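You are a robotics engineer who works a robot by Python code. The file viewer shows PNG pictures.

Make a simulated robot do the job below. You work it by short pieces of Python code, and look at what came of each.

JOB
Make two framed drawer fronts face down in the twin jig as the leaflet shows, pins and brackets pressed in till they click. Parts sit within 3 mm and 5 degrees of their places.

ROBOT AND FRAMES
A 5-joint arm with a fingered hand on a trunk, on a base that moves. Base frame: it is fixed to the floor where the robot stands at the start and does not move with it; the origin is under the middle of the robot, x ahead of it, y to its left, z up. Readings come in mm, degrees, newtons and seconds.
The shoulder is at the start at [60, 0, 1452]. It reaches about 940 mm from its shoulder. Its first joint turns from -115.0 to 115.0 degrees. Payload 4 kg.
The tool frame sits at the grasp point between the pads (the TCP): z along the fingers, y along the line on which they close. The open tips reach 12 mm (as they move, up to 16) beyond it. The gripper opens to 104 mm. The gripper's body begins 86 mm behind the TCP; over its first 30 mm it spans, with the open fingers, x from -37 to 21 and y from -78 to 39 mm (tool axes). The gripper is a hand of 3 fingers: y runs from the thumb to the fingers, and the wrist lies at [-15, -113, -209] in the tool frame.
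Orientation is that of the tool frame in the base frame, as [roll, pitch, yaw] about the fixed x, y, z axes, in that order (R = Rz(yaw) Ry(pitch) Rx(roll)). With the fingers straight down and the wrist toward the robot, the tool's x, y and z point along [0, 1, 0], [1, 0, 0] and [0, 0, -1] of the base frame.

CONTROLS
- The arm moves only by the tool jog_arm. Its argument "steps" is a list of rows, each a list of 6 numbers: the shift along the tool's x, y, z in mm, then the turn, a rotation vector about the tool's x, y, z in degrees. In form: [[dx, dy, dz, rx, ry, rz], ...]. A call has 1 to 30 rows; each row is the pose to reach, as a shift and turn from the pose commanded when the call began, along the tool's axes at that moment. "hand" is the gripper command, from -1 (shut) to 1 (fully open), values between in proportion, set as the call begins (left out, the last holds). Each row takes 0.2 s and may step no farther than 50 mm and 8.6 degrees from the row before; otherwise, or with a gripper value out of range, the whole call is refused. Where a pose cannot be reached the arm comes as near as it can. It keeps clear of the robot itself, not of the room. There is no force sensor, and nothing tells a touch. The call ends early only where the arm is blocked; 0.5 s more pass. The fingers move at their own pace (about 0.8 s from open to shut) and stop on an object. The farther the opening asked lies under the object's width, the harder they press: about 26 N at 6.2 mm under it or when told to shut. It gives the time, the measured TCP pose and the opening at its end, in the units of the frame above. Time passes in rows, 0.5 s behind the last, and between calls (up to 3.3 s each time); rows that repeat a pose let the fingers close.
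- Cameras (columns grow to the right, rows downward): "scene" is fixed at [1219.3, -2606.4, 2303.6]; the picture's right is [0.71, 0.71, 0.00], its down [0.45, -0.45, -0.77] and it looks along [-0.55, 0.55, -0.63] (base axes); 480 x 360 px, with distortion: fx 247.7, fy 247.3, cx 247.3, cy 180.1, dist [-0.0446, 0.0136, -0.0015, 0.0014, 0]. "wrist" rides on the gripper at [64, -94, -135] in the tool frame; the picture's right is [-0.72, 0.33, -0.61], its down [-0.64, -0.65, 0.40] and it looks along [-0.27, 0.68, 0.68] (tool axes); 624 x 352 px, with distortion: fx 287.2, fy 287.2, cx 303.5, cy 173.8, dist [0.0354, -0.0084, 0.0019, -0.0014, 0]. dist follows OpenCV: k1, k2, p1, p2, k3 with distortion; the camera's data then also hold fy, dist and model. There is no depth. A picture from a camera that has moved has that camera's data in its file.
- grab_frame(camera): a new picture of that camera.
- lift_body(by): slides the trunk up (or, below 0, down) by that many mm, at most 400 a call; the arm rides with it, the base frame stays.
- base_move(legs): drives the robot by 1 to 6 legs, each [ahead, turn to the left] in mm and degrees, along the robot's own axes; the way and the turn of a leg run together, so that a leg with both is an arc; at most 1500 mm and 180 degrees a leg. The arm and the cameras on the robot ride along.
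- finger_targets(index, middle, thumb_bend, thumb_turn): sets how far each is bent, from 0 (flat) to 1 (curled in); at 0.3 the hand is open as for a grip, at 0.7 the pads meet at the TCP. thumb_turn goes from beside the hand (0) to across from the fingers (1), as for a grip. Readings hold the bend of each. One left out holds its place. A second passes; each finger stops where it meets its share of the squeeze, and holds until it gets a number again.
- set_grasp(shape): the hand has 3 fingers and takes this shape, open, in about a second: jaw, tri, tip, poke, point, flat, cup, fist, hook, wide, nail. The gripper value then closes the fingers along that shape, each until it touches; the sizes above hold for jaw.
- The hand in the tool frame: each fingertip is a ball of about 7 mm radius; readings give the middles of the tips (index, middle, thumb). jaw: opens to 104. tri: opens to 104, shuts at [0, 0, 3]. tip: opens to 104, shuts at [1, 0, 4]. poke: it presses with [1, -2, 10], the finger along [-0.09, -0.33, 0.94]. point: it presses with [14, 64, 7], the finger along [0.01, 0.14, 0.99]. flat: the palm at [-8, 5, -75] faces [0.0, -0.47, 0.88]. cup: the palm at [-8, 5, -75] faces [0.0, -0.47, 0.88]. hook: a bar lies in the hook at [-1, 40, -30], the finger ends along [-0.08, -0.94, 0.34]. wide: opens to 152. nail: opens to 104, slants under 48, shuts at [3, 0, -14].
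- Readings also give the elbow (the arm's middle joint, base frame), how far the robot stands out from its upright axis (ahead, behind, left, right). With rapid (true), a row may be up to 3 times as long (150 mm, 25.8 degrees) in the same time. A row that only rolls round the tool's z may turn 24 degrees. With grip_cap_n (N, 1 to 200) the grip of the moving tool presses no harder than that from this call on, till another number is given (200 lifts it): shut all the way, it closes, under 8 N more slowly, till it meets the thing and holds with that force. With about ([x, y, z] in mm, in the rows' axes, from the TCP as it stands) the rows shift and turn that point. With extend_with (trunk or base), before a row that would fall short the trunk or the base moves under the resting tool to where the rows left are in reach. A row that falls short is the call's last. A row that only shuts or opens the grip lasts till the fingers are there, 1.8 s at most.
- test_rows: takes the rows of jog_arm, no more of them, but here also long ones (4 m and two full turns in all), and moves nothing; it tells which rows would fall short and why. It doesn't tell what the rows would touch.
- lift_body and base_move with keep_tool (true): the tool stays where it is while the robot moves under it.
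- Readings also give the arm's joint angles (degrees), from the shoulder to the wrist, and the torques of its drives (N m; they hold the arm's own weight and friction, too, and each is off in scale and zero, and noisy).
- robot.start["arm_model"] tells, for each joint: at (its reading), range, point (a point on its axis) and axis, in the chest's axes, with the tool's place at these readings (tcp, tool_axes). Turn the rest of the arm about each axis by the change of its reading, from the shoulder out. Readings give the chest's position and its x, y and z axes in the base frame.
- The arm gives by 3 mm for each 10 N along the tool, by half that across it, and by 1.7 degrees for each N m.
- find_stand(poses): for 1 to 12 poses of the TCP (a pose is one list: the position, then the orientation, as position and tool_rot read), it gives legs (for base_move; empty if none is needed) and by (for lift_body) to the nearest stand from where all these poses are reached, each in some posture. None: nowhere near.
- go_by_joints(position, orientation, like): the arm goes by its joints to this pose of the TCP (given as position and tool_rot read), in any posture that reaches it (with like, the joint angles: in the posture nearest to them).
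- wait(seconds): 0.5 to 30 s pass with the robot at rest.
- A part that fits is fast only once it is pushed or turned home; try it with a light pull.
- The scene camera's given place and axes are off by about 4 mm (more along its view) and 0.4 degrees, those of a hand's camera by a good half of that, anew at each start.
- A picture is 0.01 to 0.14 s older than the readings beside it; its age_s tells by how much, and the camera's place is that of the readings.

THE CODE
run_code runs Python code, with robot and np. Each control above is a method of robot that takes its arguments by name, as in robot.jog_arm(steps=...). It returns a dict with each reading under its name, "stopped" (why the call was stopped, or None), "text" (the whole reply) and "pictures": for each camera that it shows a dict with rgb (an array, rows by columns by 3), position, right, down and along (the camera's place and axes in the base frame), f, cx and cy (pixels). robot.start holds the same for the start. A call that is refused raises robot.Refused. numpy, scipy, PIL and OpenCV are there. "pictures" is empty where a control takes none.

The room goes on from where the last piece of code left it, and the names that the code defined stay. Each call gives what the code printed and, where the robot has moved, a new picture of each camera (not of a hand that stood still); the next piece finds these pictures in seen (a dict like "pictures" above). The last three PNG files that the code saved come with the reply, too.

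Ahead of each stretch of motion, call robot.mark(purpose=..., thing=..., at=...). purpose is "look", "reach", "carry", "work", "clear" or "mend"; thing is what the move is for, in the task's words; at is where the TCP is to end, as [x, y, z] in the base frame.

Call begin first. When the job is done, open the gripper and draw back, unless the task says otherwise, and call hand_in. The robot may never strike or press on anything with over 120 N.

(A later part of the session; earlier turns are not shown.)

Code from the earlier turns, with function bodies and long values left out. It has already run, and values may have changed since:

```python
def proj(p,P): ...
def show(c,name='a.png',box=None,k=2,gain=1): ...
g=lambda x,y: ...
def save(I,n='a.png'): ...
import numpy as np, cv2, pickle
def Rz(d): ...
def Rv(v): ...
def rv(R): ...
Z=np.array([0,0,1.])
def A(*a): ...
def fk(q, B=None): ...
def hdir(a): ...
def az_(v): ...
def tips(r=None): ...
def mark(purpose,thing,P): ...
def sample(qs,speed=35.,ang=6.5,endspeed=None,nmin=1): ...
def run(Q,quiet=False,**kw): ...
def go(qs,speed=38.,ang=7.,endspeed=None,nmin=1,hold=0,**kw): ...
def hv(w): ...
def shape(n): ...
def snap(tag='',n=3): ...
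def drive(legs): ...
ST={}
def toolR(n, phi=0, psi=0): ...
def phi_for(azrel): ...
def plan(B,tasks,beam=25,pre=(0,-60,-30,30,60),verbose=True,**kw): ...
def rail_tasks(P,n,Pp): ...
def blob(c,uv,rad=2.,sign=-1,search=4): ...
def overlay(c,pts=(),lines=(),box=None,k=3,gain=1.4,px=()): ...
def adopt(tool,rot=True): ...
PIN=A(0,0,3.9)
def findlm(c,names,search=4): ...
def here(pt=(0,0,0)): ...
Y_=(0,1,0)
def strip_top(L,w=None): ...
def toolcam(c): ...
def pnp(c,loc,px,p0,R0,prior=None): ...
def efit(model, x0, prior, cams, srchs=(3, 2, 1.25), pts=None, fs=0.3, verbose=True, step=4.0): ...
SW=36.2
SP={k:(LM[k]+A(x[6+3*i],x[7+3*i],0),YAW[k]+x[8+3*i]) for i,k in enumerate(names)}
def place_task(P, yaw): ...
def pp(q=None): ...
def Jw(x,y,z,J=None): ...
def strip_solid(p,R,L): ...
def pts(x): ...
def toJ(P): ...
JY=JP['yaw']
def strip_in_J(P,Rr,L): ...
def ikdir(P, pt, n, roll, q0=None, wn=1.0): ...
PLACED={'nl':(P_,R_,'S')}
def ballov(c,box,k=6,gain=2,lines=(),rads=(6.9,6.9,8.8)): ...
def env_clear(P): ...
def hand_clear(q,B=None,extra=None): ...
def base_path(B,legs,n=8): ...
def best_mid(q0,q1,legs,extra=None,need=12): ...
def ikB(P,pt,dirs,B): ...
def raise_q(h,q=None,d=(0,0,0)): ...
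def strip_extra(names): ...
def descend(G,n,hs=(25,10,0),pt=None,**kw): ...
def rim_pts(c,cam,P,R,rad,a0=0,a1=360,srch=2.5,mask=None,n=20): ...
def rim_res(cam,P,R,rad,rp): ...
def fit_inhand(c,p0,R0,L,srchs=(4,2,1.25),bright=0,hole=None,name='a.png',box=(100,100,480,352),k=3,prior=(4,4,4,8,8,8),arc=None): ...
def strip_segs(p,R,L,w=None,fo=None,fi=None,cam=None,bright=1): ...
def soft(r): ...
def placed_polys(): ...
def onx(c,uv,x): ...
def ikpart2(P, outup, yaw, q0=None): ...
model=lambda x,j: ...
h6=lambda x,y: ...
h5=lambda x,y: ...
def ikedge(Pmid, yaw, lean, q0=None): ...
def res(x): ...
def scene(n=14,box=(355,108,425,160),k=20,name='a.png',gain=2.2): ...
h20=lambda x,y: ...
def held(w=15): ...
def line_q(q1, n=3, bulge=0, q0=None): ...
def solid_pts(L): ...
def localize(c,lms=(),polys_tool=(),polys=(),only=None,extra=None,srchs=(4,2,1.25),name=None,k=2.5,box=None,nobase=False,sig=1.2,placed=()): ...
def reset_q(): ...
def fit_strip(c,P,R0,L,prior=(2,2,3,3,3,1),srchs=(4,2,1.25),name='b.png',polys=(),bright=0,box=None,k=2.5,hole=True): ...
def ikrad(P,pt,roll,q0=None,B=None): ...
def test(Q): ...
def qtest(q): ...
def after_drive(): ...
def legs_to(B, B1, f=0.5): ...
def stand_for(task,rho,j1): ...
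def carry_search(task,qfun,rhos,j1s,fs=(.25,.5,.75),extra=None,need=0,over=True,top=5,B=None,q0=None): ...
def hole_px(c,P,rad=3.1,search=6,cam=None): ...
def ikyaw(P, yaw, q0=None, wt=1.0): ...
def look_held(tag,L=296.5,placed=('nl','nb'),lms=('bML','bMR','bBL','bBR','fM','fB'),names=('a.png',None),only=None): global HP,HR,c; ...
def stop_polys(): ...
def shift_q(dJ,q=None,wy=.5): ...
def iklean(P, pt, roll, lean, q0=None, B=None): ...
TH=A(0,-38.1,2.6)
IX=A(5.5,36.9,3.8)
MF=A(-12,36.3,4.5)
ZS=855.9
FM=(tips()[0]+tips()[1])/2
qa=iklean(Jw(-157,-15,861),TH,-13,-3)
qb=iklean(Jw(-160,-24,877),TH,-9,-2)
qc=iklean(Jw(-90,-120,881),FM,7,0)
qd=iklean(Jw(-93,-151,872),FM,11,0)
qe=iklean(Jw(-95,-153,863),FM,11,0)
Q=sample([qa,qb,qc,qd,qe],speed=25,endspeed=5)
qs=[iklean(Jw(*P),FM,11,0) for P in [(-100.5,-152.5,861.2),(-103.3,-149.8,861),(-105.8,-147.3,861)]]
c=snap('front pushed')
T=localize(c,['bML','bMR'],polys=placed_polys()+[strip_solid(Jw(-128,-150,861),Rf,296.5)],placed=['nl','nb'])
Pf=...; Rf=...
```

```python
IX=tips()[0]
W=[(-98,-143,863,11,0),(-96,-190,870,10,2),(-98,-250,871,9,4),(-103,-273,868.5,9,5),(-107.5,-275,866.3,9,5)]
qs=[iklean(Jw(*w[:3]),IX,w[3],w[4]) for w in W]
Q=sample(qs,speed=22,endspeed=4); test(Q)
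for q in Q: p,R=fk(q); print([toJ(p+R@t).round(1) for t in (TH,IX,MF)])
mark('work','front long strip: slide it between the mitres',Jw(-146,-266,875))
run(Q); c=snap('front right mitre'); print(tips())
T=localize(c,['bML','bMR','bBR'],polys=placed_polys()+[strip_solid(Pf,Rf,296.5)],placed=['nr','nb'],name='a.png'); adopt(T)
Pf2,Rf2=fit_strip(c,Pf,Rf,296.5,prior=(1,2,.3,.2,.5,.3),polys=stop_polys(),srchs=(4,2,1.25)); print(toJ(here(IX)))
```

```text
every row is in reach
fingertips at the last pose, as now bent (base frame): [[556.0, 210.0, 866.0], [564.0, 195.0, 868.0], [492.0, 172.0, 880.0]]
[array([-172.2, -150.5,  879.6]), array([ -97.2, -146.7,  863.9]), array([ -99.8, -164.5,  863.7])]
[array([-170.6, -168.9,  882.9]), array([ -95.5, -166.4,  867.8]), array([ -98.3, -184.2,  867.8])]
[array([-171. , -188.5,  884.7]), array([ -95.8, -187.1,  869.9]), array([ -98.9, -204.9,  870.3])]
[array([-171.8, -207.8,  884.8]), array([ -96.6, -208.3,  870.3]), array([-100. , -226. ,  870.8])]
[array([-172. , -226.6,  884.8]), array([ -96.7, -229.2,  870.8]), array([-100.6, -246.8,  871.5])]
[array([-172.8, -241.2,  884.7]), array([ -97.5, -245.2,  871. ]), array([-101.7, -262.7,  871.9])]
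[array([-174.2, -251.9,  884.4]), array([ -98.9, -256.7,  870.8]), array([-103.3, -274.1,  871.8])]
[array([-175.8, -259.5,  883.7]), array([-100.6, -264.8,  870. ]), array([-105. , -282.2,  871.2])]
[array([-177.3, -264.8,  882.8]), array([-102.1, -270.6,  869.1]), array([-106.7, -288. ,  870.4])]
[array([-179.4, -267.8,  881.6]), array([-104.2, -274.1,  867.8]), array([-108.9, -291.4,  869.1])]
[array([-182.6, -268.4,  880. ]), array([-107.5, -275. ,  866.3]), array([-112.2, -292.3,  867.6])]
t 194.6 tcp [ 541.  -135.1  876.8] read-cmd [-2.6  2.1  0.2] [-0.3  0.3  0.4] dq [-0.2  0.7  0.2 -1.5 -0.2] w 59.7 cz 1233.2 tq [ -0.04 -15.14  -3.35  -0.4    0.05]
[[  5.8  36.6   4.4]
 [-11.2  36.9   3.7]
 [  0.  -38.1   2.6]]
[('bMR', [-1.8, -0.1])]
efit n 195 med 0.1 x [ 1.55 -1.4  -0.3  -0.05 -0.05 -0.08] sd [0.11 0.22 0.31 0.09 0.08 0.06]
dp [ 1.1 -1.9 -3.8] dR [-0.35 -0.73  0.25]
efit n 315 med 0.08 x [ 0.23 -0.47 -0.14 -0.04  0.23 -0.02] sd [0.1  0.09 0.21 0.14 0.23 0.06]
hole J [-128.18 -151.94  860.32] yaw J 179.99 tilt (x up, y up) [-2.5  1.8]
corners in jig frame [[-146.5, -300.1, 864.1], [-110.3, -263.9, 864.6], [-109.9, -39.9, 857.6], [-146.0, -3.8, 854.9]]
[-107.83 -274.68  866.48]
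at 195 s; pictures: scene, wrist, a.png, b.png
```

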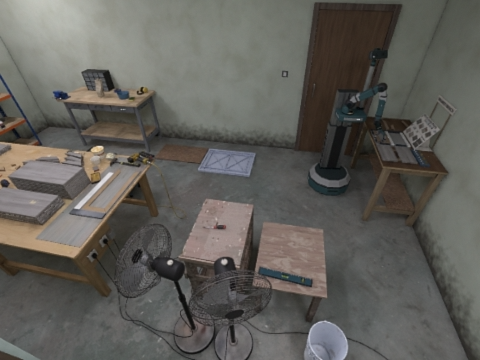

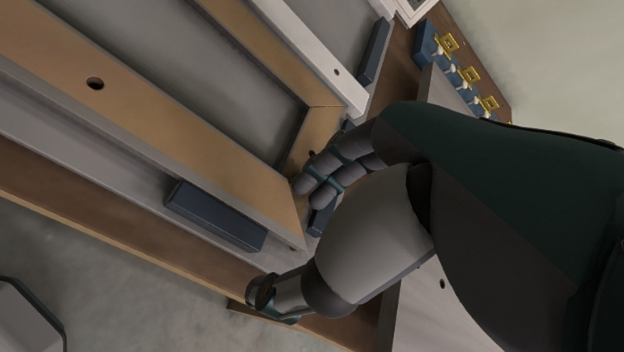

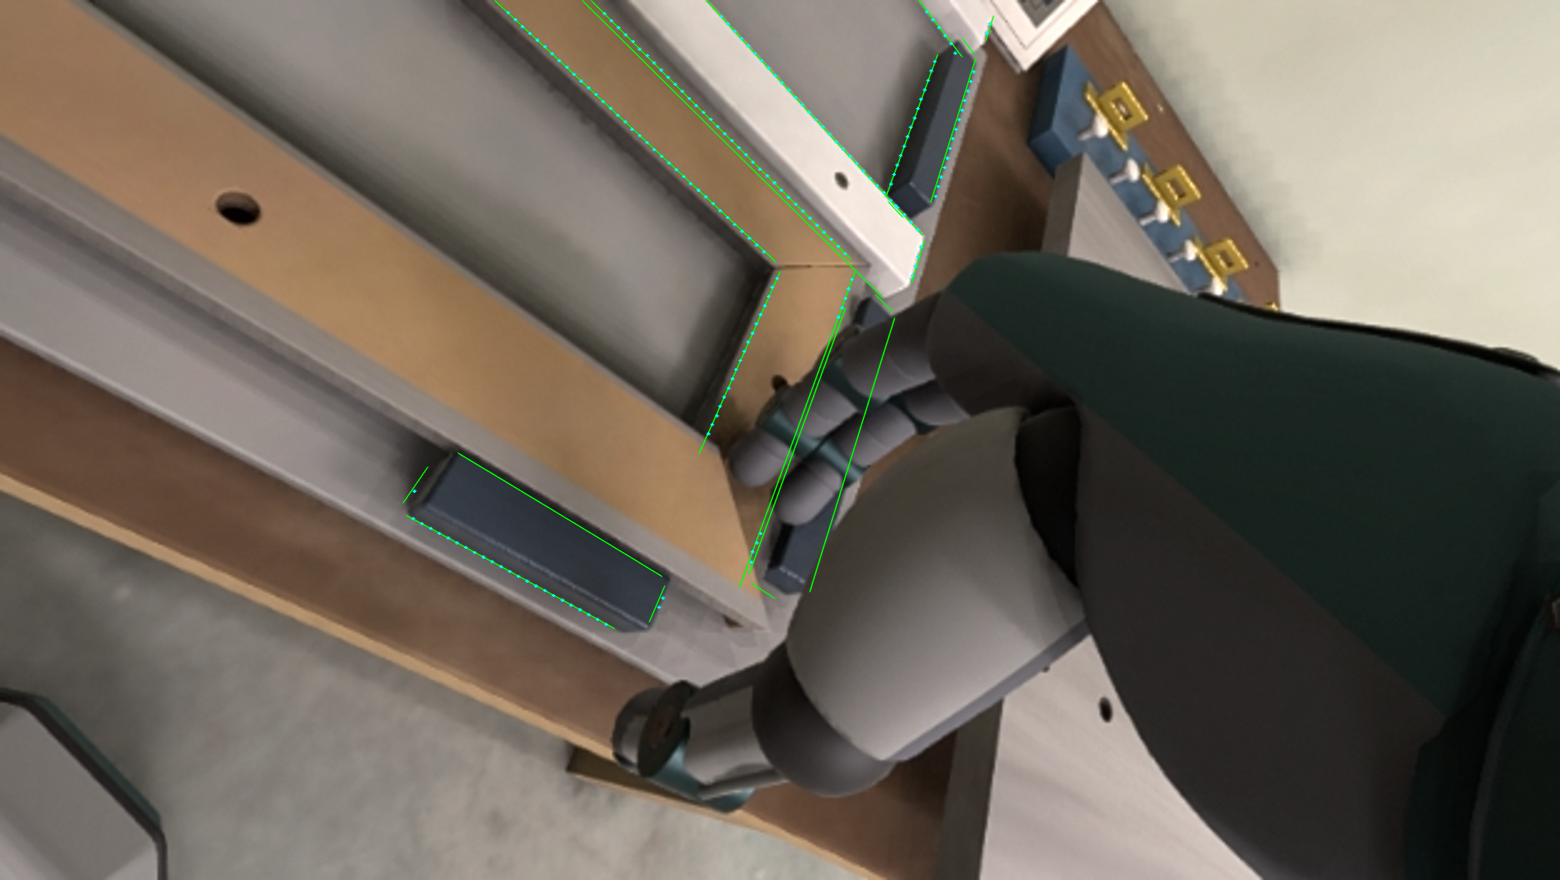

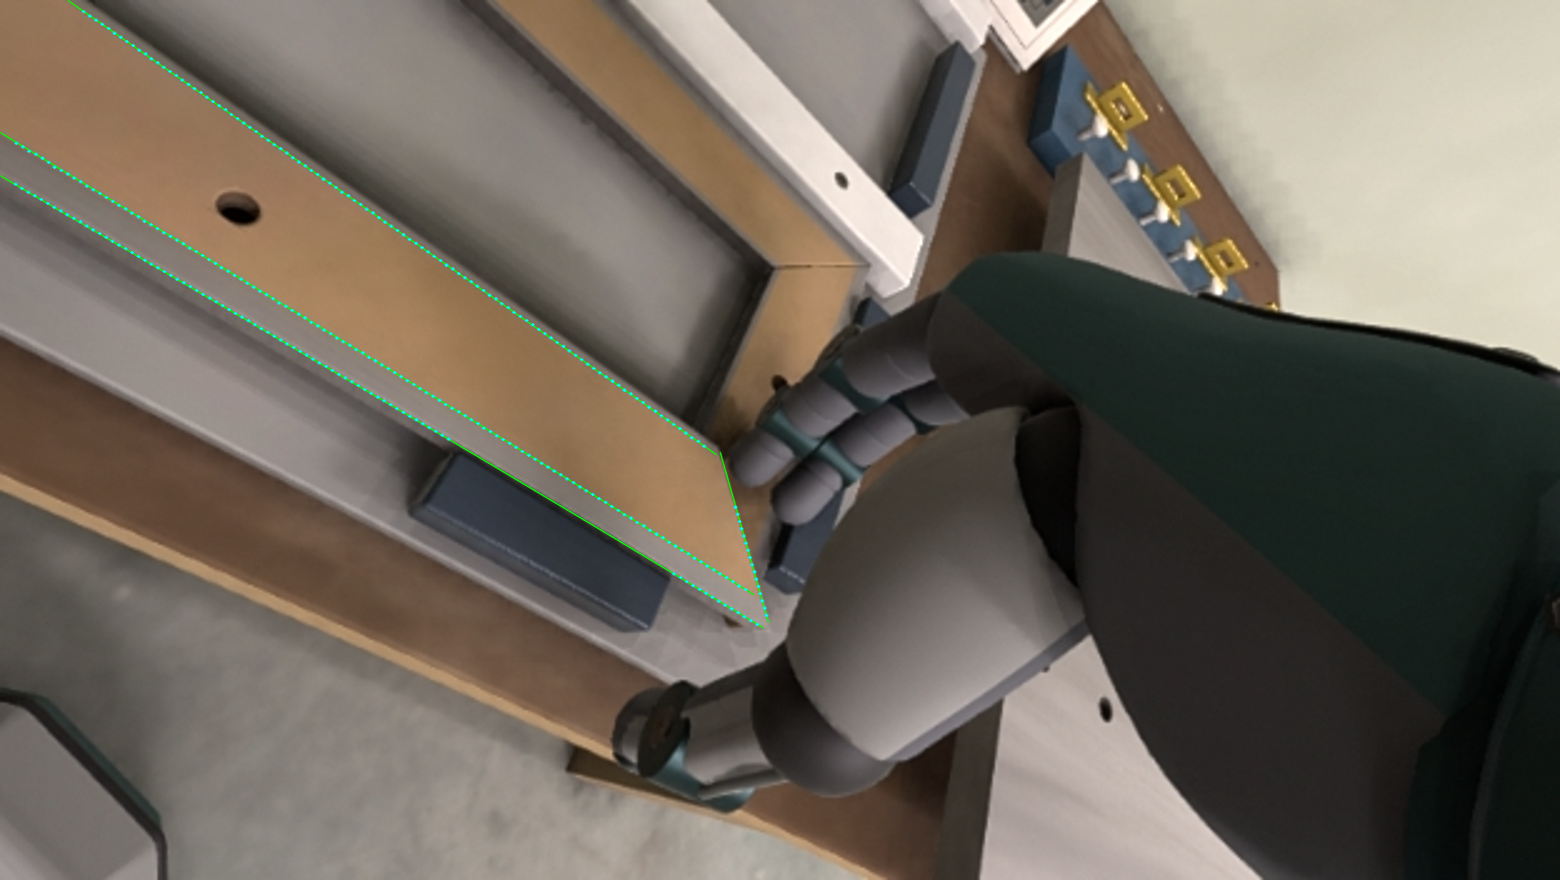

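```python
IX=tips()[0]
qs=[iklean(Jw(*P),IX,9,5) for P in [(-112.6,-275,865.8),(-112.8,-272,865.7),(-112.8,-269.3,865.7)]]
go(qs,speed=3.5,endspeed=1.8); c=snap('front nudged'); print(tips())
T=localize(c,['bML','bMR','bBR'],polys=placed_polys()+[strip_solid(Pf,Rf,296.5)],placed=['nr','nb']); adopt(T)
show(c,'a.png',k=2.5,gain=1.6); print(toJ(here(tips()[0])))
```

```text
t 195.8 tcp [ 538.7 -131.7  875.8] read-cmd [-1.2  0.3 -0.5] [ 0.3  0.1 -0.2] dq [-0.1  0.6  0.1 -1.3  0. ] w 59.7 cz 1233.2 tq [ -0.08 -14.41  -3.29  -0.28   0.11]
[[  5.8  36.6   4.4]
 [-11.2  36.9   3.7]
 [  0.  -38.1   2.6]]
[('bMR', [-0.8, 0.5])]
efit n 193 med 0.1 x [ 1.47 -0.73 -0.55 -0.09 -0.04  0.01] sd [0.12 0.23 0.31 0.09 0.08 0.07]
dp [ 1.3 -2.1 -3.8] dR [-0.19 -0.71  0.08]
[-112.59 -269.61  865.7 ]
at 196 s; pictures: scene, wrist, a.png
```

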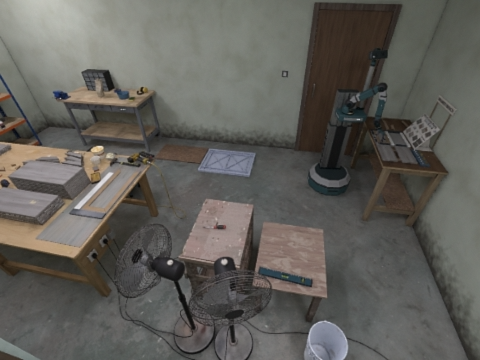

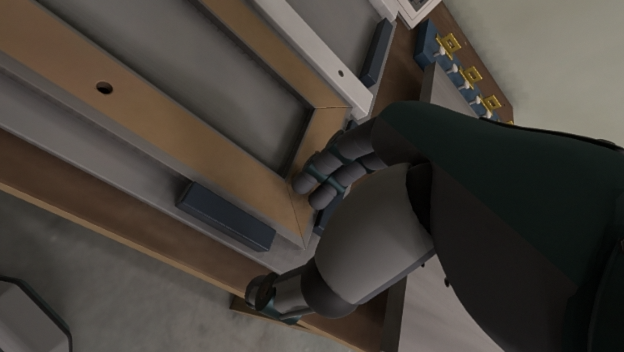

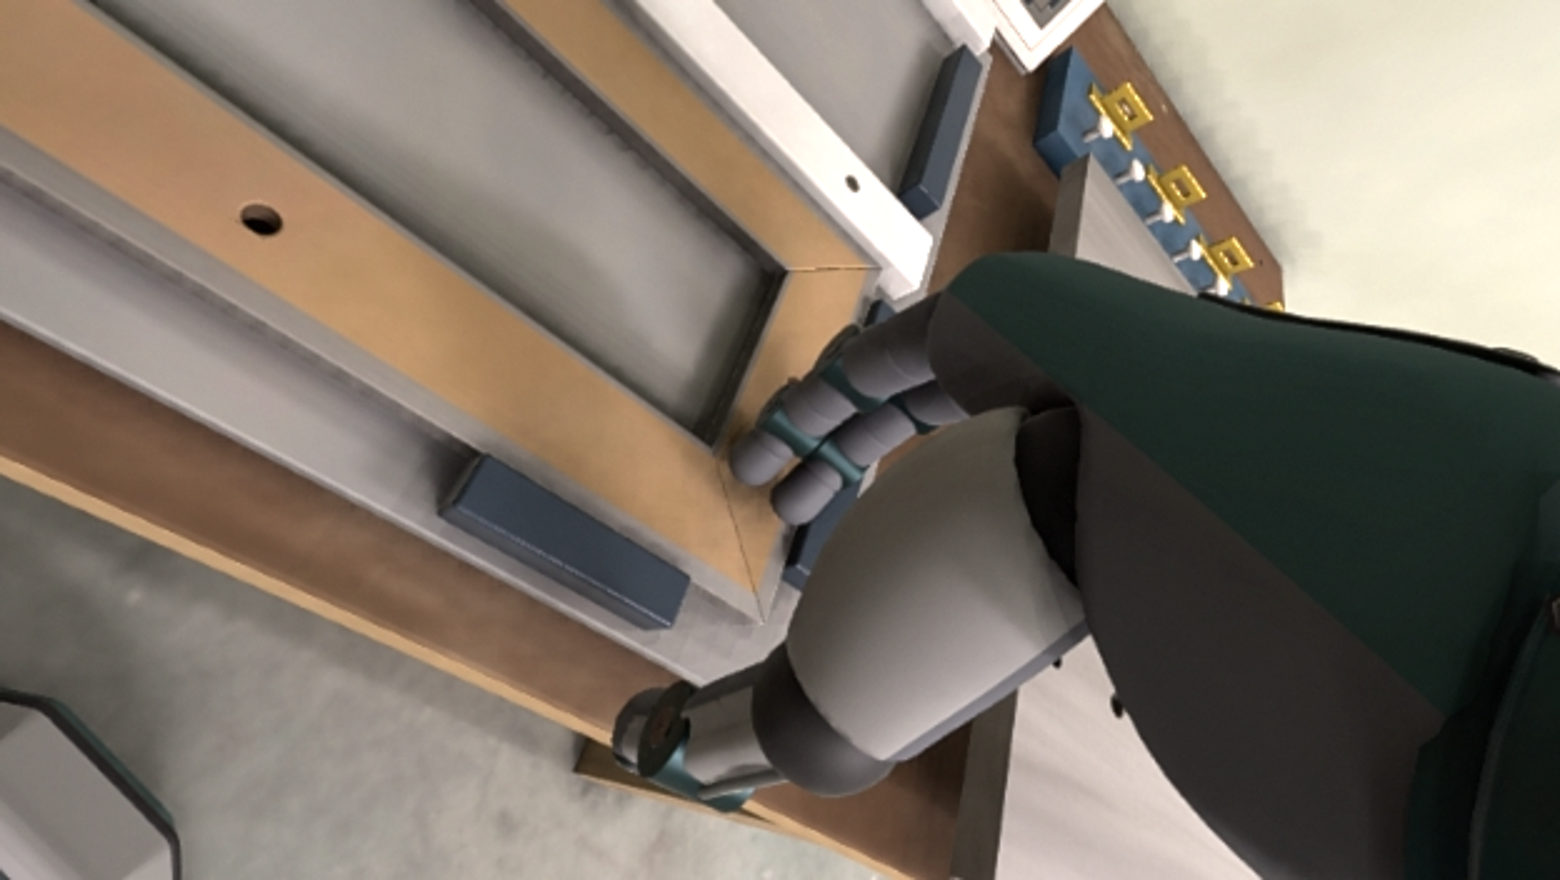

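```python
PLACED['nf']=(Jw(-128.5,-149.0,ZS),Rz(JY+180),'L'); SP.pop('L1',None)
print(PIN)
XF=102.4
def tS1(azrel,psi=-11):
    ph=phi_for(azrel); return [(A(*SP['S1'][0][:2],846),toolR(SP['S1'][1],ph)),(A(*Jw(XF,-50,0)[:2],852),toolR(90+JY+psi,ph))]
def tS4(azrel,psi=11):
    ph=phi_for(azrel); return [(A(*SP['S4'][0][:2],846),toolR(SP['S4'][1],ph)),(A(*Jw(XF,-247,0)[:2],852),toolR(-90+JY+psi,ph))]
tL4=rail_tasks(SP['L4'][0][:2],SP['L4'][1],Jw(143,-149,0)[:2]); tL2=rail_tasks(SP['L2'][0][:2],SP['L2'][1]-180,Jw(62,-149,0)[:2])
for az in (-42,-36,-30):
    print('azrel',az,phi_for(az)); plan(ST['B'],tS1(az)+tS4(40),rho=(285,625))
print('S4 first'); plan(ST['B'],tS4(40)+tS1(-38),rho=(285,625));
```

```text
[0.  0.  3.9]
azrel -42 -42.730008619867554
cost 1195
  legs [[3.0, 34.0]] B [149.  32. -48.] rho 577 j1 -97 clear 263
  legs [[265.0, -2.0]] B [ 324. -168.  -50.] rho 351 j1 -88 clear 87
  legs [[-130.0, -6.0]] B [245. -64. -56.] rho 500 j1 -91 clear 161
  legs [[-451.0, -62.0]] B [ 222.  364. -118.] rho 548 j1 -80 clear 41
azrel -36 -33.19720809904868
cost 1440
  legs [[95.0, 46.0]] B [196. -45. -36.] rho 615 j1 -91 clear 238
  legs [[239.0, -6.0]] B [ 382. -195.  -42.] rho 335 j1 -86 clear 39
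  legs [[-187.0, -14.0]] B [259. -54. -56.] rho 483 j1 -91 clear 147
  legs [[-448.0, -54.0]] B [ 206.  374. -110.] rho 558 j1 -72 clear 51
azrel -30 -25.79109485376474
cost 2089
  legs [[192.0, 82.0]] B [281. -81.   0.] rho 578 j1 -61 clear 158
  legs [[0.0, -60.0], [210.0, 26.0]] B [ 424. -233.  -34.] rho 339 j1 -84 clear 11
  legs [[-246.0, -22.0]] B [250. -60. -56.] rho 494 j1 -91 clear 156
  legs [[-452.0, -58.0]] B [ 212.  371. -114.] rho 556 j1 -76 clear 45
S4 first
cost 1845
  legs [[175.0, 78.0]] B [267. -76.  -4.] rho 442 j1 -39 clear 173
  legs [[0.0, 60.0], [204.0, 6.0]] B [371.  99.  62.] rho 287 j1 100 clear 34
  legs [[-1.0, 14.0]] B [371.  98.  76.] rho 335 j1 23 clear 17
  legs [[-599.0, -10.0]] B [ 177. -468.   66.] rho 616 j1 24 clear 25
at 196 s; pictures: none, as the robot has not moved
```

```python
PL=plan(ST['B'],tS1(-42)+tS4(40),rho=(285,625),ts=np.arange(-130,131,2.))
B1,legs1=PL[0][1],PL[0][2]
P1,n1=SP['S1']; G1=A(P1[0],P1[1],849.8)
qh=ikB(G1+Z*40,PIN,[(Y_,hdir(n1),1)],B1); qtest(qh); print(np.degrees(np.arcsin(fk(qh,B1)[1][2,0])))
qg=ikB(G1,PIN,[(Y_,hdir(n1),1)],B1); qtest(qg)
q_up=raise_q(28)
qm,cl=best_mid(q_up,qh,legs1)
for q in [q_up+(qm-q_up)*t for t in np.linspace(0,1,6)]: print(toJ(fk(q,ST['B'])[0]).round(),round(hand_clear(q,ST['B'])))
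print([round(hand_clear(qm,b)) for b in base_path(ST['B'],legs1)])
```

```text
cost 1202
  legs [[3.0, 32.0]] B [149.  32. -50.] rho 579 j1 -99 clear 261
  legs [[265.0, 0.0]] B [ 320. -171.  -50.] rho 356 j1 -88 clear 90
  legs [[-104.0, 116.0]] B [ 234. -183.   66.] rho 526 j1 31 clear 110
  legs [[314.0, -4.0]] B [371.  99.  62.] rho 288 j1 100 clear 35
[-99.2   69.96  72.5  -16.37 -56.69] every row is in reach
-42.48301854840349
[-99.2   75.77  68.12 -17.79 -56.69] every row is in reach
mid (0, 0, 0) len 776 clear 14
[-150. -267.  908.] 22
[-150. -267.  908.] 22
[-150. -267.  908.] 22
[-150. -267.  908.] 22
[-150. -267.  908.] 22
[-150. -267.  908.] 22
[22, 22, 22, 22, 22, 22, 22, 22, 22]
at 196 s; pictures: scene, wrist
```

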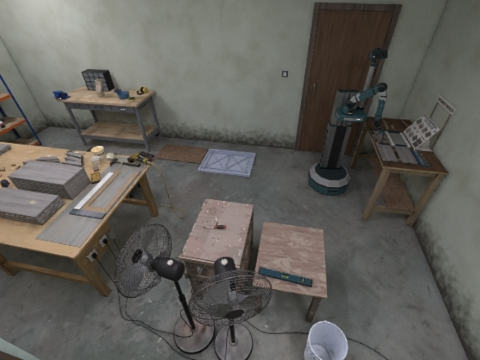

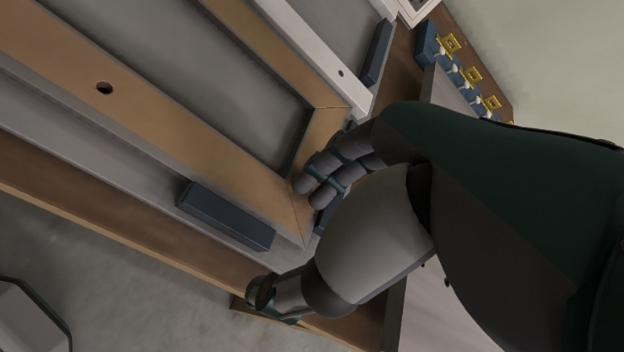

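```python
mark('reach','short strip for the far left',G1)
go([raise_q(26)],speed=25,endspeed=12)
drive([(3,33)]); after_drive(); shape('tip')
qh=ikB(G1+Z*38,PIN,[(Y_,hdir(n1),1)],ST['B'])
Q=sample(line_q(qh,3,bulge=15),speed=45,ang=8); print(len(Q),min(hand_clear(q) for q in Q)); test(Q)
run(Q,hand=hv(50)); print(tips())
c=snap('over S1'); show(c,'a.png',k=2.5,gain=1.6)
lm=findlm(c,['L2','S1','S4','L4','scrF','scrB','cr2','cr3','cr4','cr5','fM'])
```

```text
t 196.8 tcp [ 537.9 -130.7  903.9] read-cmd [-2.3  1.4  1.6] [ 0.1  0.2 -0.1] dq [-0.1  0.4  0.2 -1.3  0. ] w 59.7 cz 1233.2 tq [  0.04 -13.56  -4.07  -0.23   0.05]
base [ 149.    30.6  -48.8 1234.1] off [-0.3 -1.1  0.1 -0.3]
t 198.8 tcp [565.1 107.7 901.2] read-cmd [-2.4  3.3 -0.8] [0.4 0.2 0.1] dq [-0.2  0.6  0.2 -1.3  0. ] w 59.7 cz 1234.1 tq [ -0.23 -14.43  -3.68  -0.35   0.1 ]
t 199.8 tcp [565.2 107.6 901.3] read-cmd [-1.   1.1 -2.5] [ 0.3 -0.1 -0.2] dq [-0.2  0.6  0.2 -1.3  0. ] w 101.0 cz 1234.1 tq [ -0.01 -14.02  -4.01  -0.28   0.07]
14 19.893717605173833
every row is in reach
fingertips at the last pose, as now bent (base frame): [[241.0, 881.0, 887.0], [256.0, 818.0, 926.0], [307.0, 786.0, 888.0]]
t 203.1 tcp [691.2 540.8 889.8] read-cmd [-1.1  1.2  1.1] [ 0.5  0.2 -0.3] dq [-0.2  0.   0.3 -0.8 -0. ] w 49.0 cz 1234.1 tq [ -0.4  -22.63  -9.06  -0.73   0.15]
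[[  0.1  32.4   4.3]
 [ -8.8  -4.3 -47.1]
 [ -0.1 -32.9   2.9]]
[('S1', [-0.9, -1.5]), ('cr4', [-1.0, -1.7])]
at 203 s; pictures: scene, wrist, a.png
```

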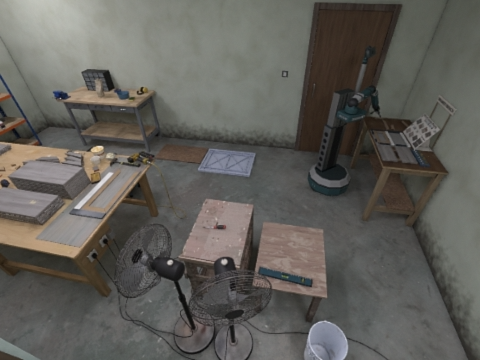

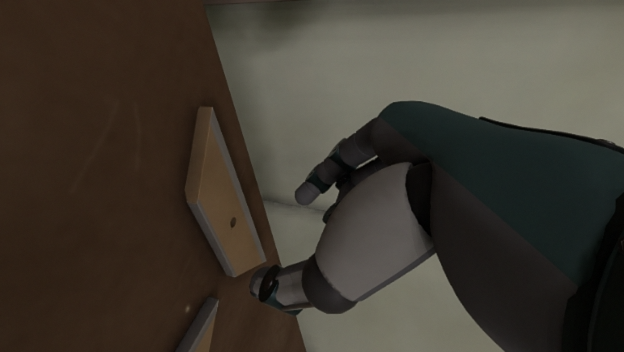

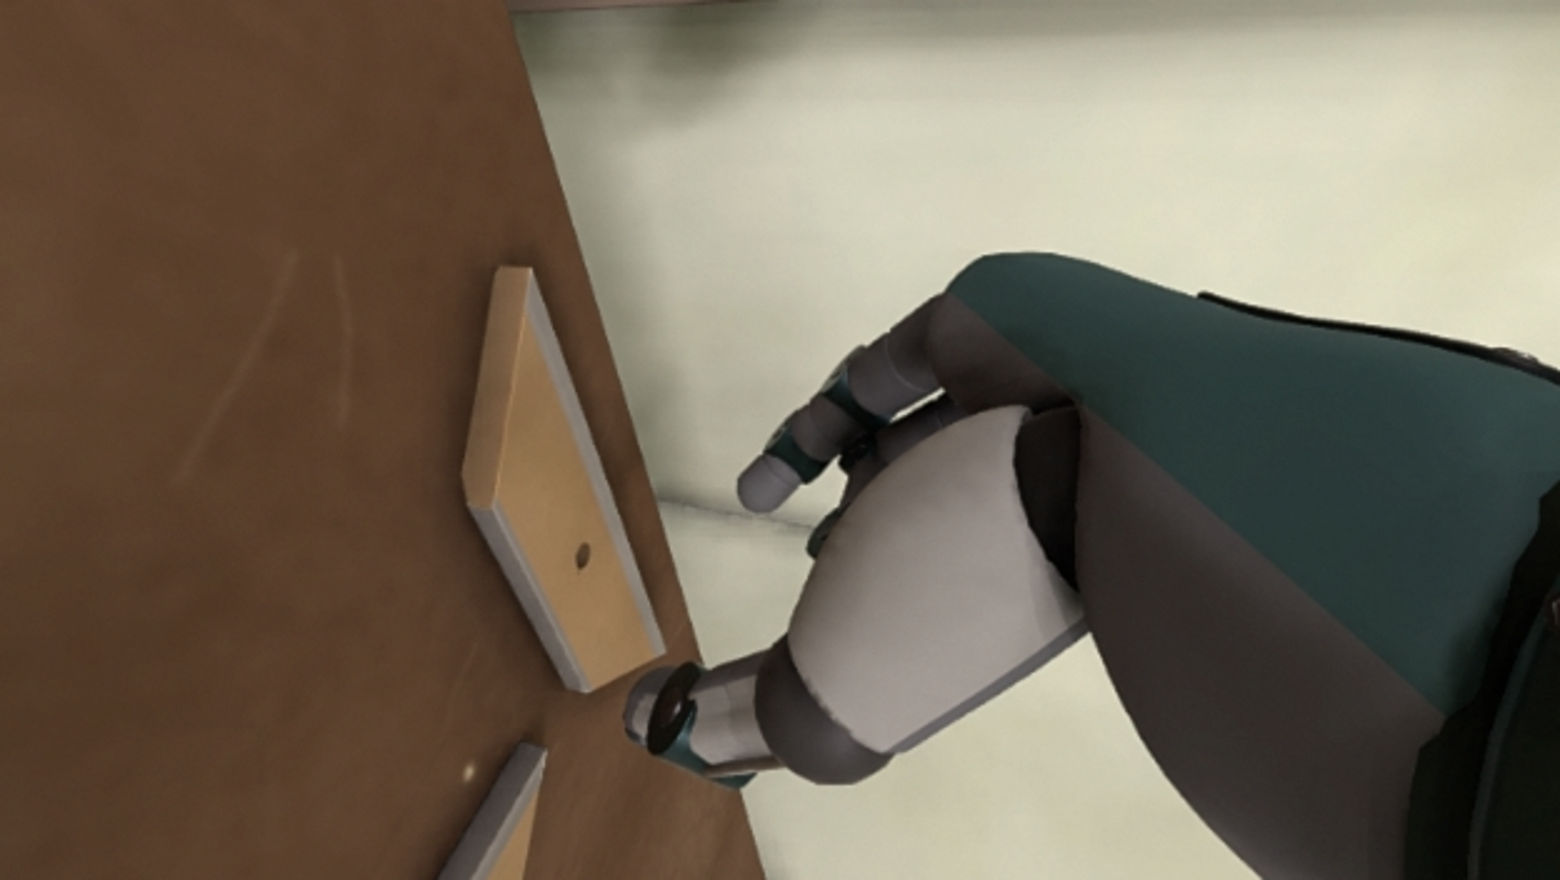

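```python
T=localize(c,['S1','cr4'],only=['none'],extra=strip_extra(['L2','S1']),name='a.png'); adopt(T)
Pq,Rq=fit_strip(c,SP['S1'][0],Rz(SP['S1'][1]),146.3,prior=(2,2,1,.3,.3,1),name=None,bright=1); print(Pq,az_(Rq[:,0]))
G1=A(Pq[0],Pq[1],849.6); n1=az_(Rq[:,0])
qg=ikdir(G1,PIN,n1,0); p,R=fk(qg); print(qg,[ (p+R@t).round(1) for t in tips()])
```

```text
[('S1', [-0.9, -1.5]), ('cr4', [-1.0, -1.7])]
efit n 164 med 0.11 x [ 0.77 -0.33  0.9  -0.03 -0.06  0.05] sd [0.25 0.17 0.16 0.09 0.09 0.1 ]
dp [-0.4  0.2  1.1] dR [ 0.4  -0.37  0.15]
efit n 176 med 0.09 x [-0.25 -0.28  0.22 -0.03  0.06 -0.1 ] sd [0.42 0.31 0.32 0.21 0.21 0.25]
hole J [ 19.29 399.13 851.23] yaw J 89.93 tilt (x up, y up) [-0.1 -0. ]
corners in jig frame [[-53.8, 417.3, 851.2], [-17.7, 381.1, 851.2], [56.2, 381.0, 851.3], [92.5, 417.1, 851.2]]
[694.66 539.37 851.23] 91.0613348319564
[-98.08  75.82  67.6  -16.48 -56.25] [array([694.3, 571.8, 849.2]), array([667.1, 534.6, 893.4]), array([694.7, 506.5, 850.4])]
at 203 s; pictures: a.png
```

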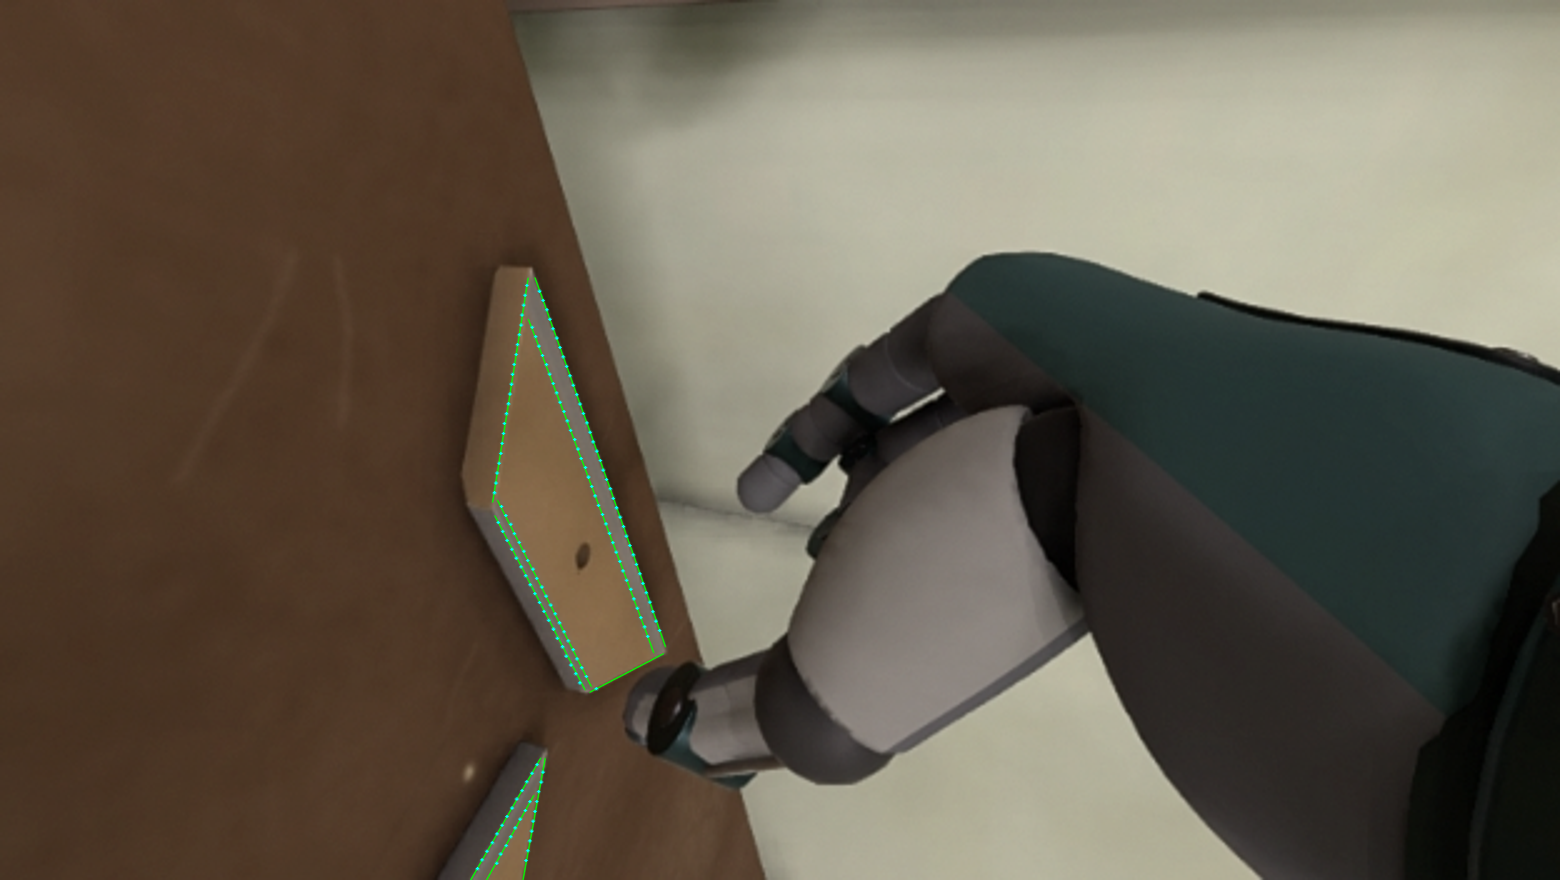

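```python
G1=A(Pq[0],Pq[1],849.2)
qs=[ikdir(G1+Z*h,PIN,n1,-1) for h in (20,8,0)]
go(qs,speed=20,endspeed=2.5)
run([ST['q']]*11,hand=-1,grip_cap_n=6); print(tips())
mark('carry','short strip for the far left',Jw(XF,-60,860))
p,R=fk(ST['q']); HP=R.T@(Pq-p); HR=R.T@Rq; print(HP)
go([raise_q(6),raise_q(32)],speed=14); held(); print(tips())
c=snap('S1 lifted'); show(c,'a.png',k=2.5,gain=1.6)
```

```text
t 204.8 tcp [691.4 539.7 852.4] read-cmd [-0.6  0.5  0.3] [-0.  -0.3  0. ] dq [-0.2  0.1  0.2 -0.9 -0.3] w 49.0 cz 1234.2 tq [  0.46 -21.28  -7.75  -0.27   0.13]
t 207.7 tcp [691.4 539.2 852.3] read-cmd [-0.6 -0.   0.2] [-0.1 -0.2  0.1] dq [-0.1  0.1  0.3 -0.9 -0.4] w 30.8 cz 1234.1 tq [  0.23 -21.33  -7.16  -0.07   0.15]
[[ -0.6  20.2   4.1]
 [ -8.9  -2.7 -58.1]
 [ -0.7 -26.5   3. ]]
[-1.38  0.04  2.41]
t 209.1 tcp [690.5 539.5 882.3] read-cmd [-1.5  0.2 -1.8] [ 0.  -0.2  0.1] dq [-0.2 -0.1  0.3 -1.  -0.3] w 31.5 cz 1234.1 tq [ -0.04 -22.83  -9.2   -0.59   0.07]
[[  1.   21.4   3.7]
 [ -8.9  -3.  -54.8]
 [ -0.7 -26.5   3. ]]
at 209 s; pictures: scene, wrist, a.png
```

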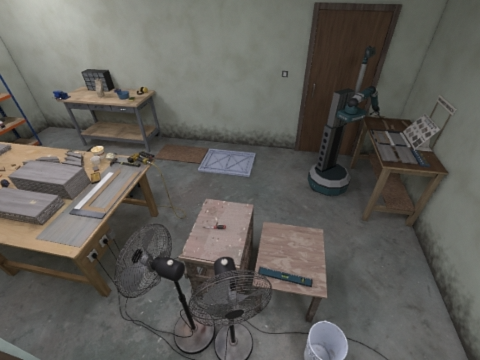

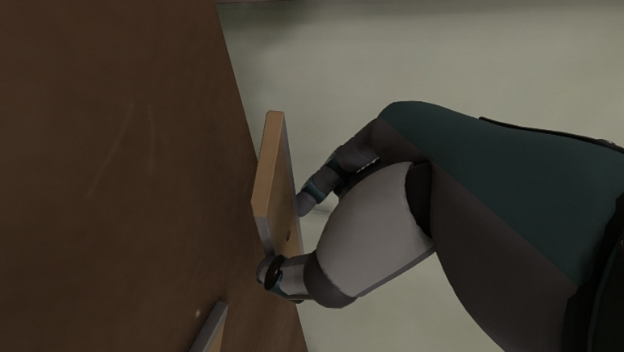

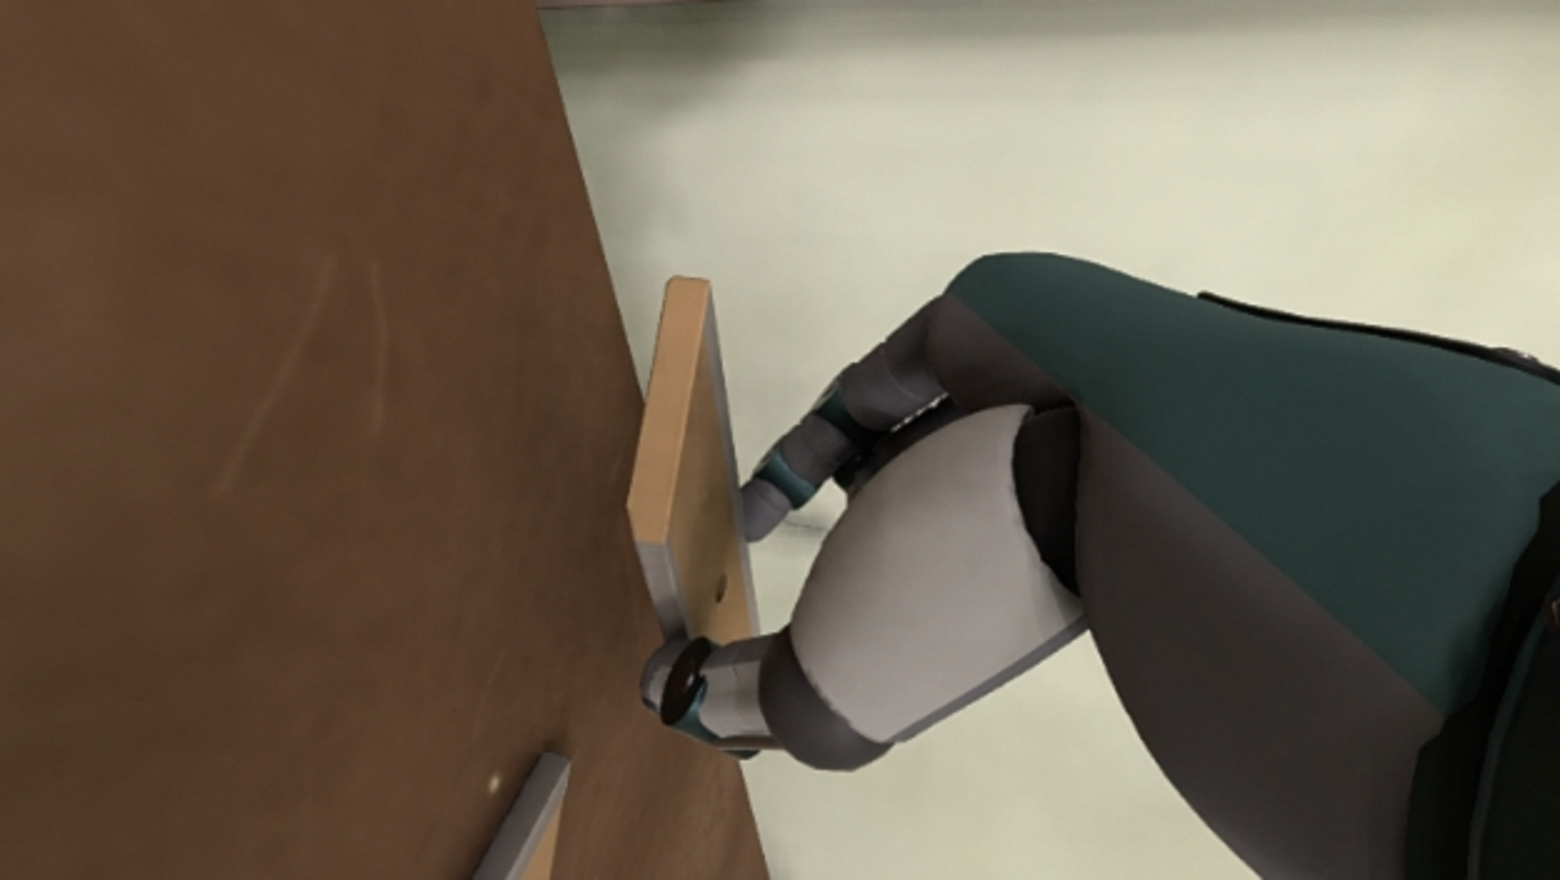

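```python
def fit_inhand2(c,p0,R0,L,hole=None,srchs=(3,2,1.25),prior=(3,3,3,6,6,6),name='b.png',box=(200,80,400,320),k=5,bright=0,near=1):
    tc=toolcam(c); h=L/2
    def segs(p,R):
        S=strip_segs(p,R,L,cam=tc['position'],bright=bright); f=lambda x,y,z=0:p+R@A(x,y,z)
        S.append((f(SW/2-3,near*(h-3),-9),f(-SW/2+8,near*(h-SW+8),-9),0))
        return S
    model=lambda x,j:(tc,segs(p0+x[:3],R0@Rv(x[3:])))
    a=proj(tc,p0)[0] if hole is None else np.array(hole,float); hp=blob(c,a,rad=2.5,search=3)
    x=efit(model,np.zeros(6),prior,[tc],srchs,(lambda x:(proj(tc,p0+x[:3])[0]-hp)*2) if hp is not None else None,step=2.5)
    p,R=p0+x[:3],R0@Rv(x[3:])
    if name: save(overlay(tc,lines=[[s_[0],s_[1]] for s_ in model(x,0)[1]],px=[m[2] for m in efit.M[0]]+([hp] if hp is not None else []),box=box,k=k,gain=1.7),name)
    print('tips in strip',[(R.T@(a-p)).round(1) for a in tips(c['r'])[[0,2]]]); return p,R
tc=toolcam(c); t=strip_top(146.3)
print(HR.T@(tc['position']-HP))
loc=[t[0],t[1],A(0,0,0),t[0]-A(0,0,9)]; px=np.array([g(709,280),g(665,543),g(720,589),g(668,277)])
p,R,r_=pnp(tc,loc,px,HP+A(0,-3,0),HR,prior=[3,3,3,10,10,10]); print(p,rv(HR.T@R),r_)
HP,HR=fit_inhand2(c,p,R,146.3,hole=g(720,589)); print(HP); pp()
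```

```text
[-93.35 139.76  54.62]
[-1.15 -1.23  4.19] [ 1.21  0.06 -1.76] [ 0.29  0.04 -0.04  0.07  0.12  0.25 -0.31 -0.28]
efit n 140 med 0.11 x [ 0.34 -1.18 -1.59  0.17 -0.34  0.94] sd [0.23 0.37 0.5  0.25 0.23 0.54]
tips in strip [array([23.8,  0.9, -1.7]), array([-24.1,  -0.6,  -0.7])]
[-0.81 -2.41  2.6 ]
part [694.4 536.9 882.7] yaw 90.23 tilt (x up, y up) [0.2 1.4]
at 209 s; pictures: b.png
```

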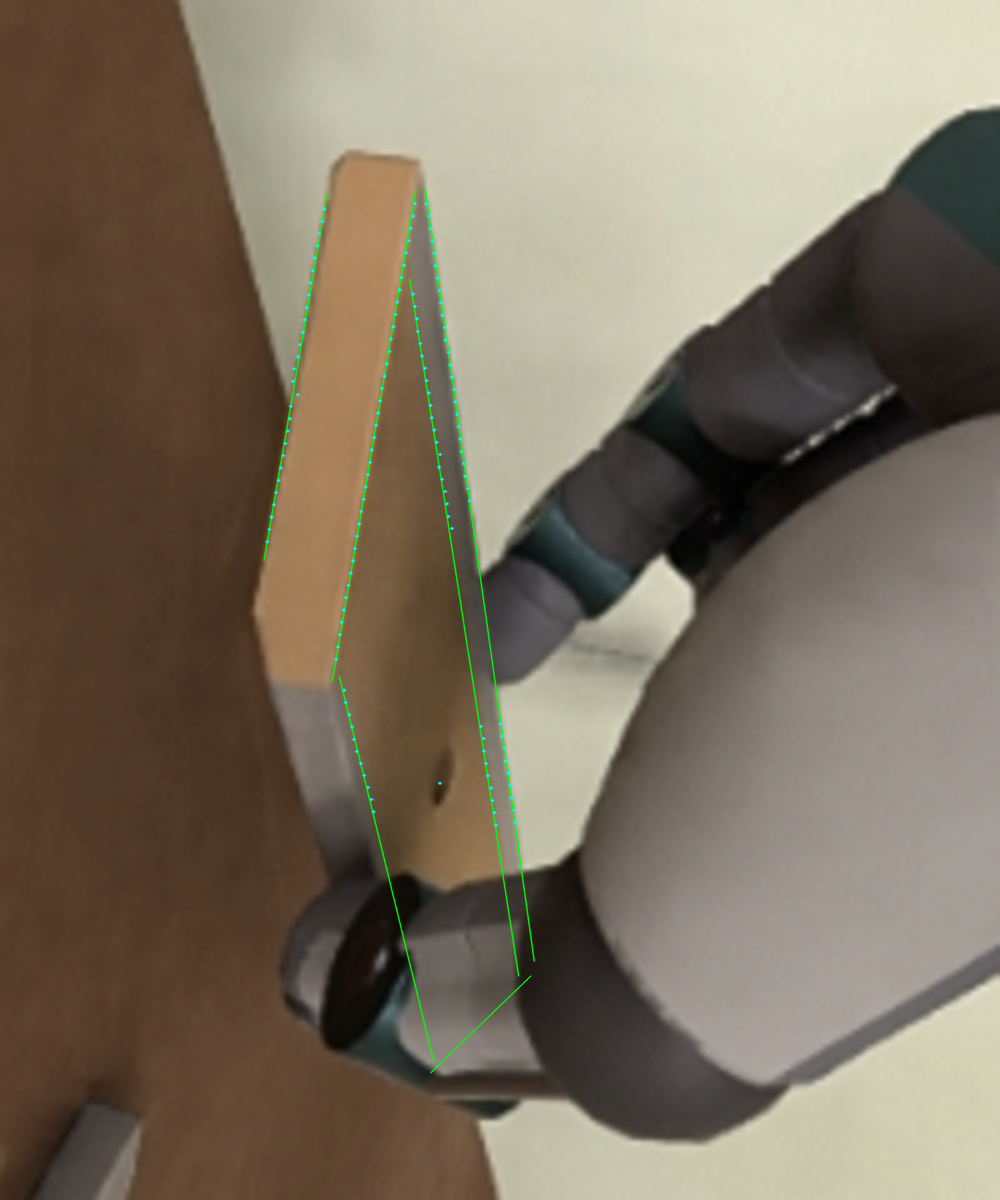

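```python
Pp=Jw(98.8,-60,878); yawp=JY+90-11
task=place_task(Pp,yawp)
PL=plan(ST['B'],[task]+tS4(40),rho=(285,625),ts=np.arange(-130,131,2.))
B2,legs2=PL[0][1],PL[0][2]
dd=[(HR[:,2],Z,1),(HR[:,0],hdir(yawp),1)]
q2=ikB(Pp+Z*4,HP,dd,B2); qtest(q2); qtest(ikB(Pp-Z*22,HP,dd,B2))
qm,cl=best_mid(ST['q'],q2,legs2,extra=solid_pts(146.3),need=0); print(qm)
print([fk(qm,b)[0].round().tolist() for b in base_path(ST['B'],legs2,4)])
```

```text
cost 1076
  legs [[270.0, -2.0]] B [ 323. -175.  -51.] rho 343 j1 -89 clear 86
  legs [[-136.0, -4.0]] B [241. -67. -55.] rho 504 j1 -90 clear 166
  legs [[-460.0, -64.0]] B [ 216.  369. -119.] rho 556 j1 -81 clear 44
[-89.3   55.37 123.8  -54.83 -57.68] every row is in reach
[-89.3   60.   121.13 -56.79 -57.68] every row is in reach
mid (0.5, 1, -8) len 656 clear 7
[-93.69  47.37 123.8  -54.83 -57.68]
[[603.0, 368.0, 959.0], [650.0, 313.0, 959.0], [697.0, 258.0, 959.0], [743.0, 202.0, 959.0], [789.0, 146.0, 959.0]]
at 209 s; pictures: scene, wrist
```

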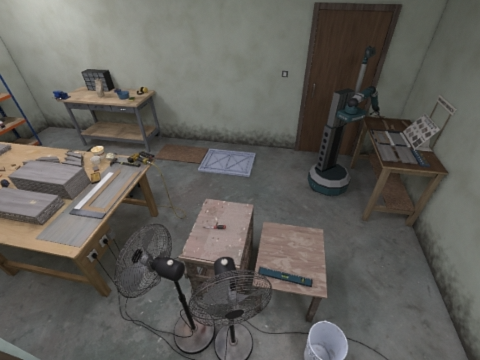

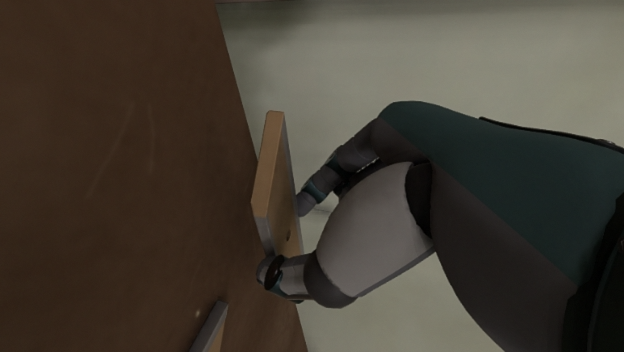

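```python
q2=ikB(Pp+Z*11,HP,dd,B2)
Q=sample(line_q(q2,3),speed=36); test(Q); run(Q); held()
drive(legs2); after_drive(); held(); print(tips())
c=snap('S1 over bay'); show(c,'a.png',k=2.5,gain=1.6)
p,R=fit_inhand2(c,HP,HR,146.3); print(p-HP,rv(HR.T@R))
```

```text
every row is in reach
fingertips at the last pose, as now bent (base frame): [[317.0, 608.0, 885.0], [297.0, 569.0, 933.0], [338.0, 566.0, 886.0]]
t 211.6 tcp [597.  307.3 887.4] read-cmd [-0.3  0.7 -4. ] [ 0. -0. -0.] dq [-0.3  0.5 -0.1 -1.  -0.1] w 32.7 cz 1234.1 tq [  0.26 -16.06  -3.62  -0.78   0.  ]
base [ 326.3 -178.1  -51.  1233. ] off [ 3.2 -2.7 -0.2 -1.1]
t 213.3 tcp [782.7  80.7 887.2] read-cmd [-2.2  0.2 -3.1] [ 0.   0.1 -0. ] dq [-0.2  0.6 -0.1 -1.  -0.1] w 32.7 cz 1233.0 tq [ -0.83 -16.8   -3.66  -0.7    0.13]
[[  1.   21.4   3.7]
 [ -8.6  -4.2 -54.7]
 [ -0.7 -26.5   3. ]]
efit n 139 med 0.15 x [-1.25  0.67  1.58 -0.6   0.32 -0.37] sd [0.29 0.44 0.63 0.29 0.27 0.62]
tips in strip [array([23.1,  3. , -1.3]), array([-24.8,   1.3,  -0.6])]
[-1.25  0.67  1.58] [-0.6   0.32 -0.37]
at 213 s; pictures: scene, wrist, a.png, b.png
```

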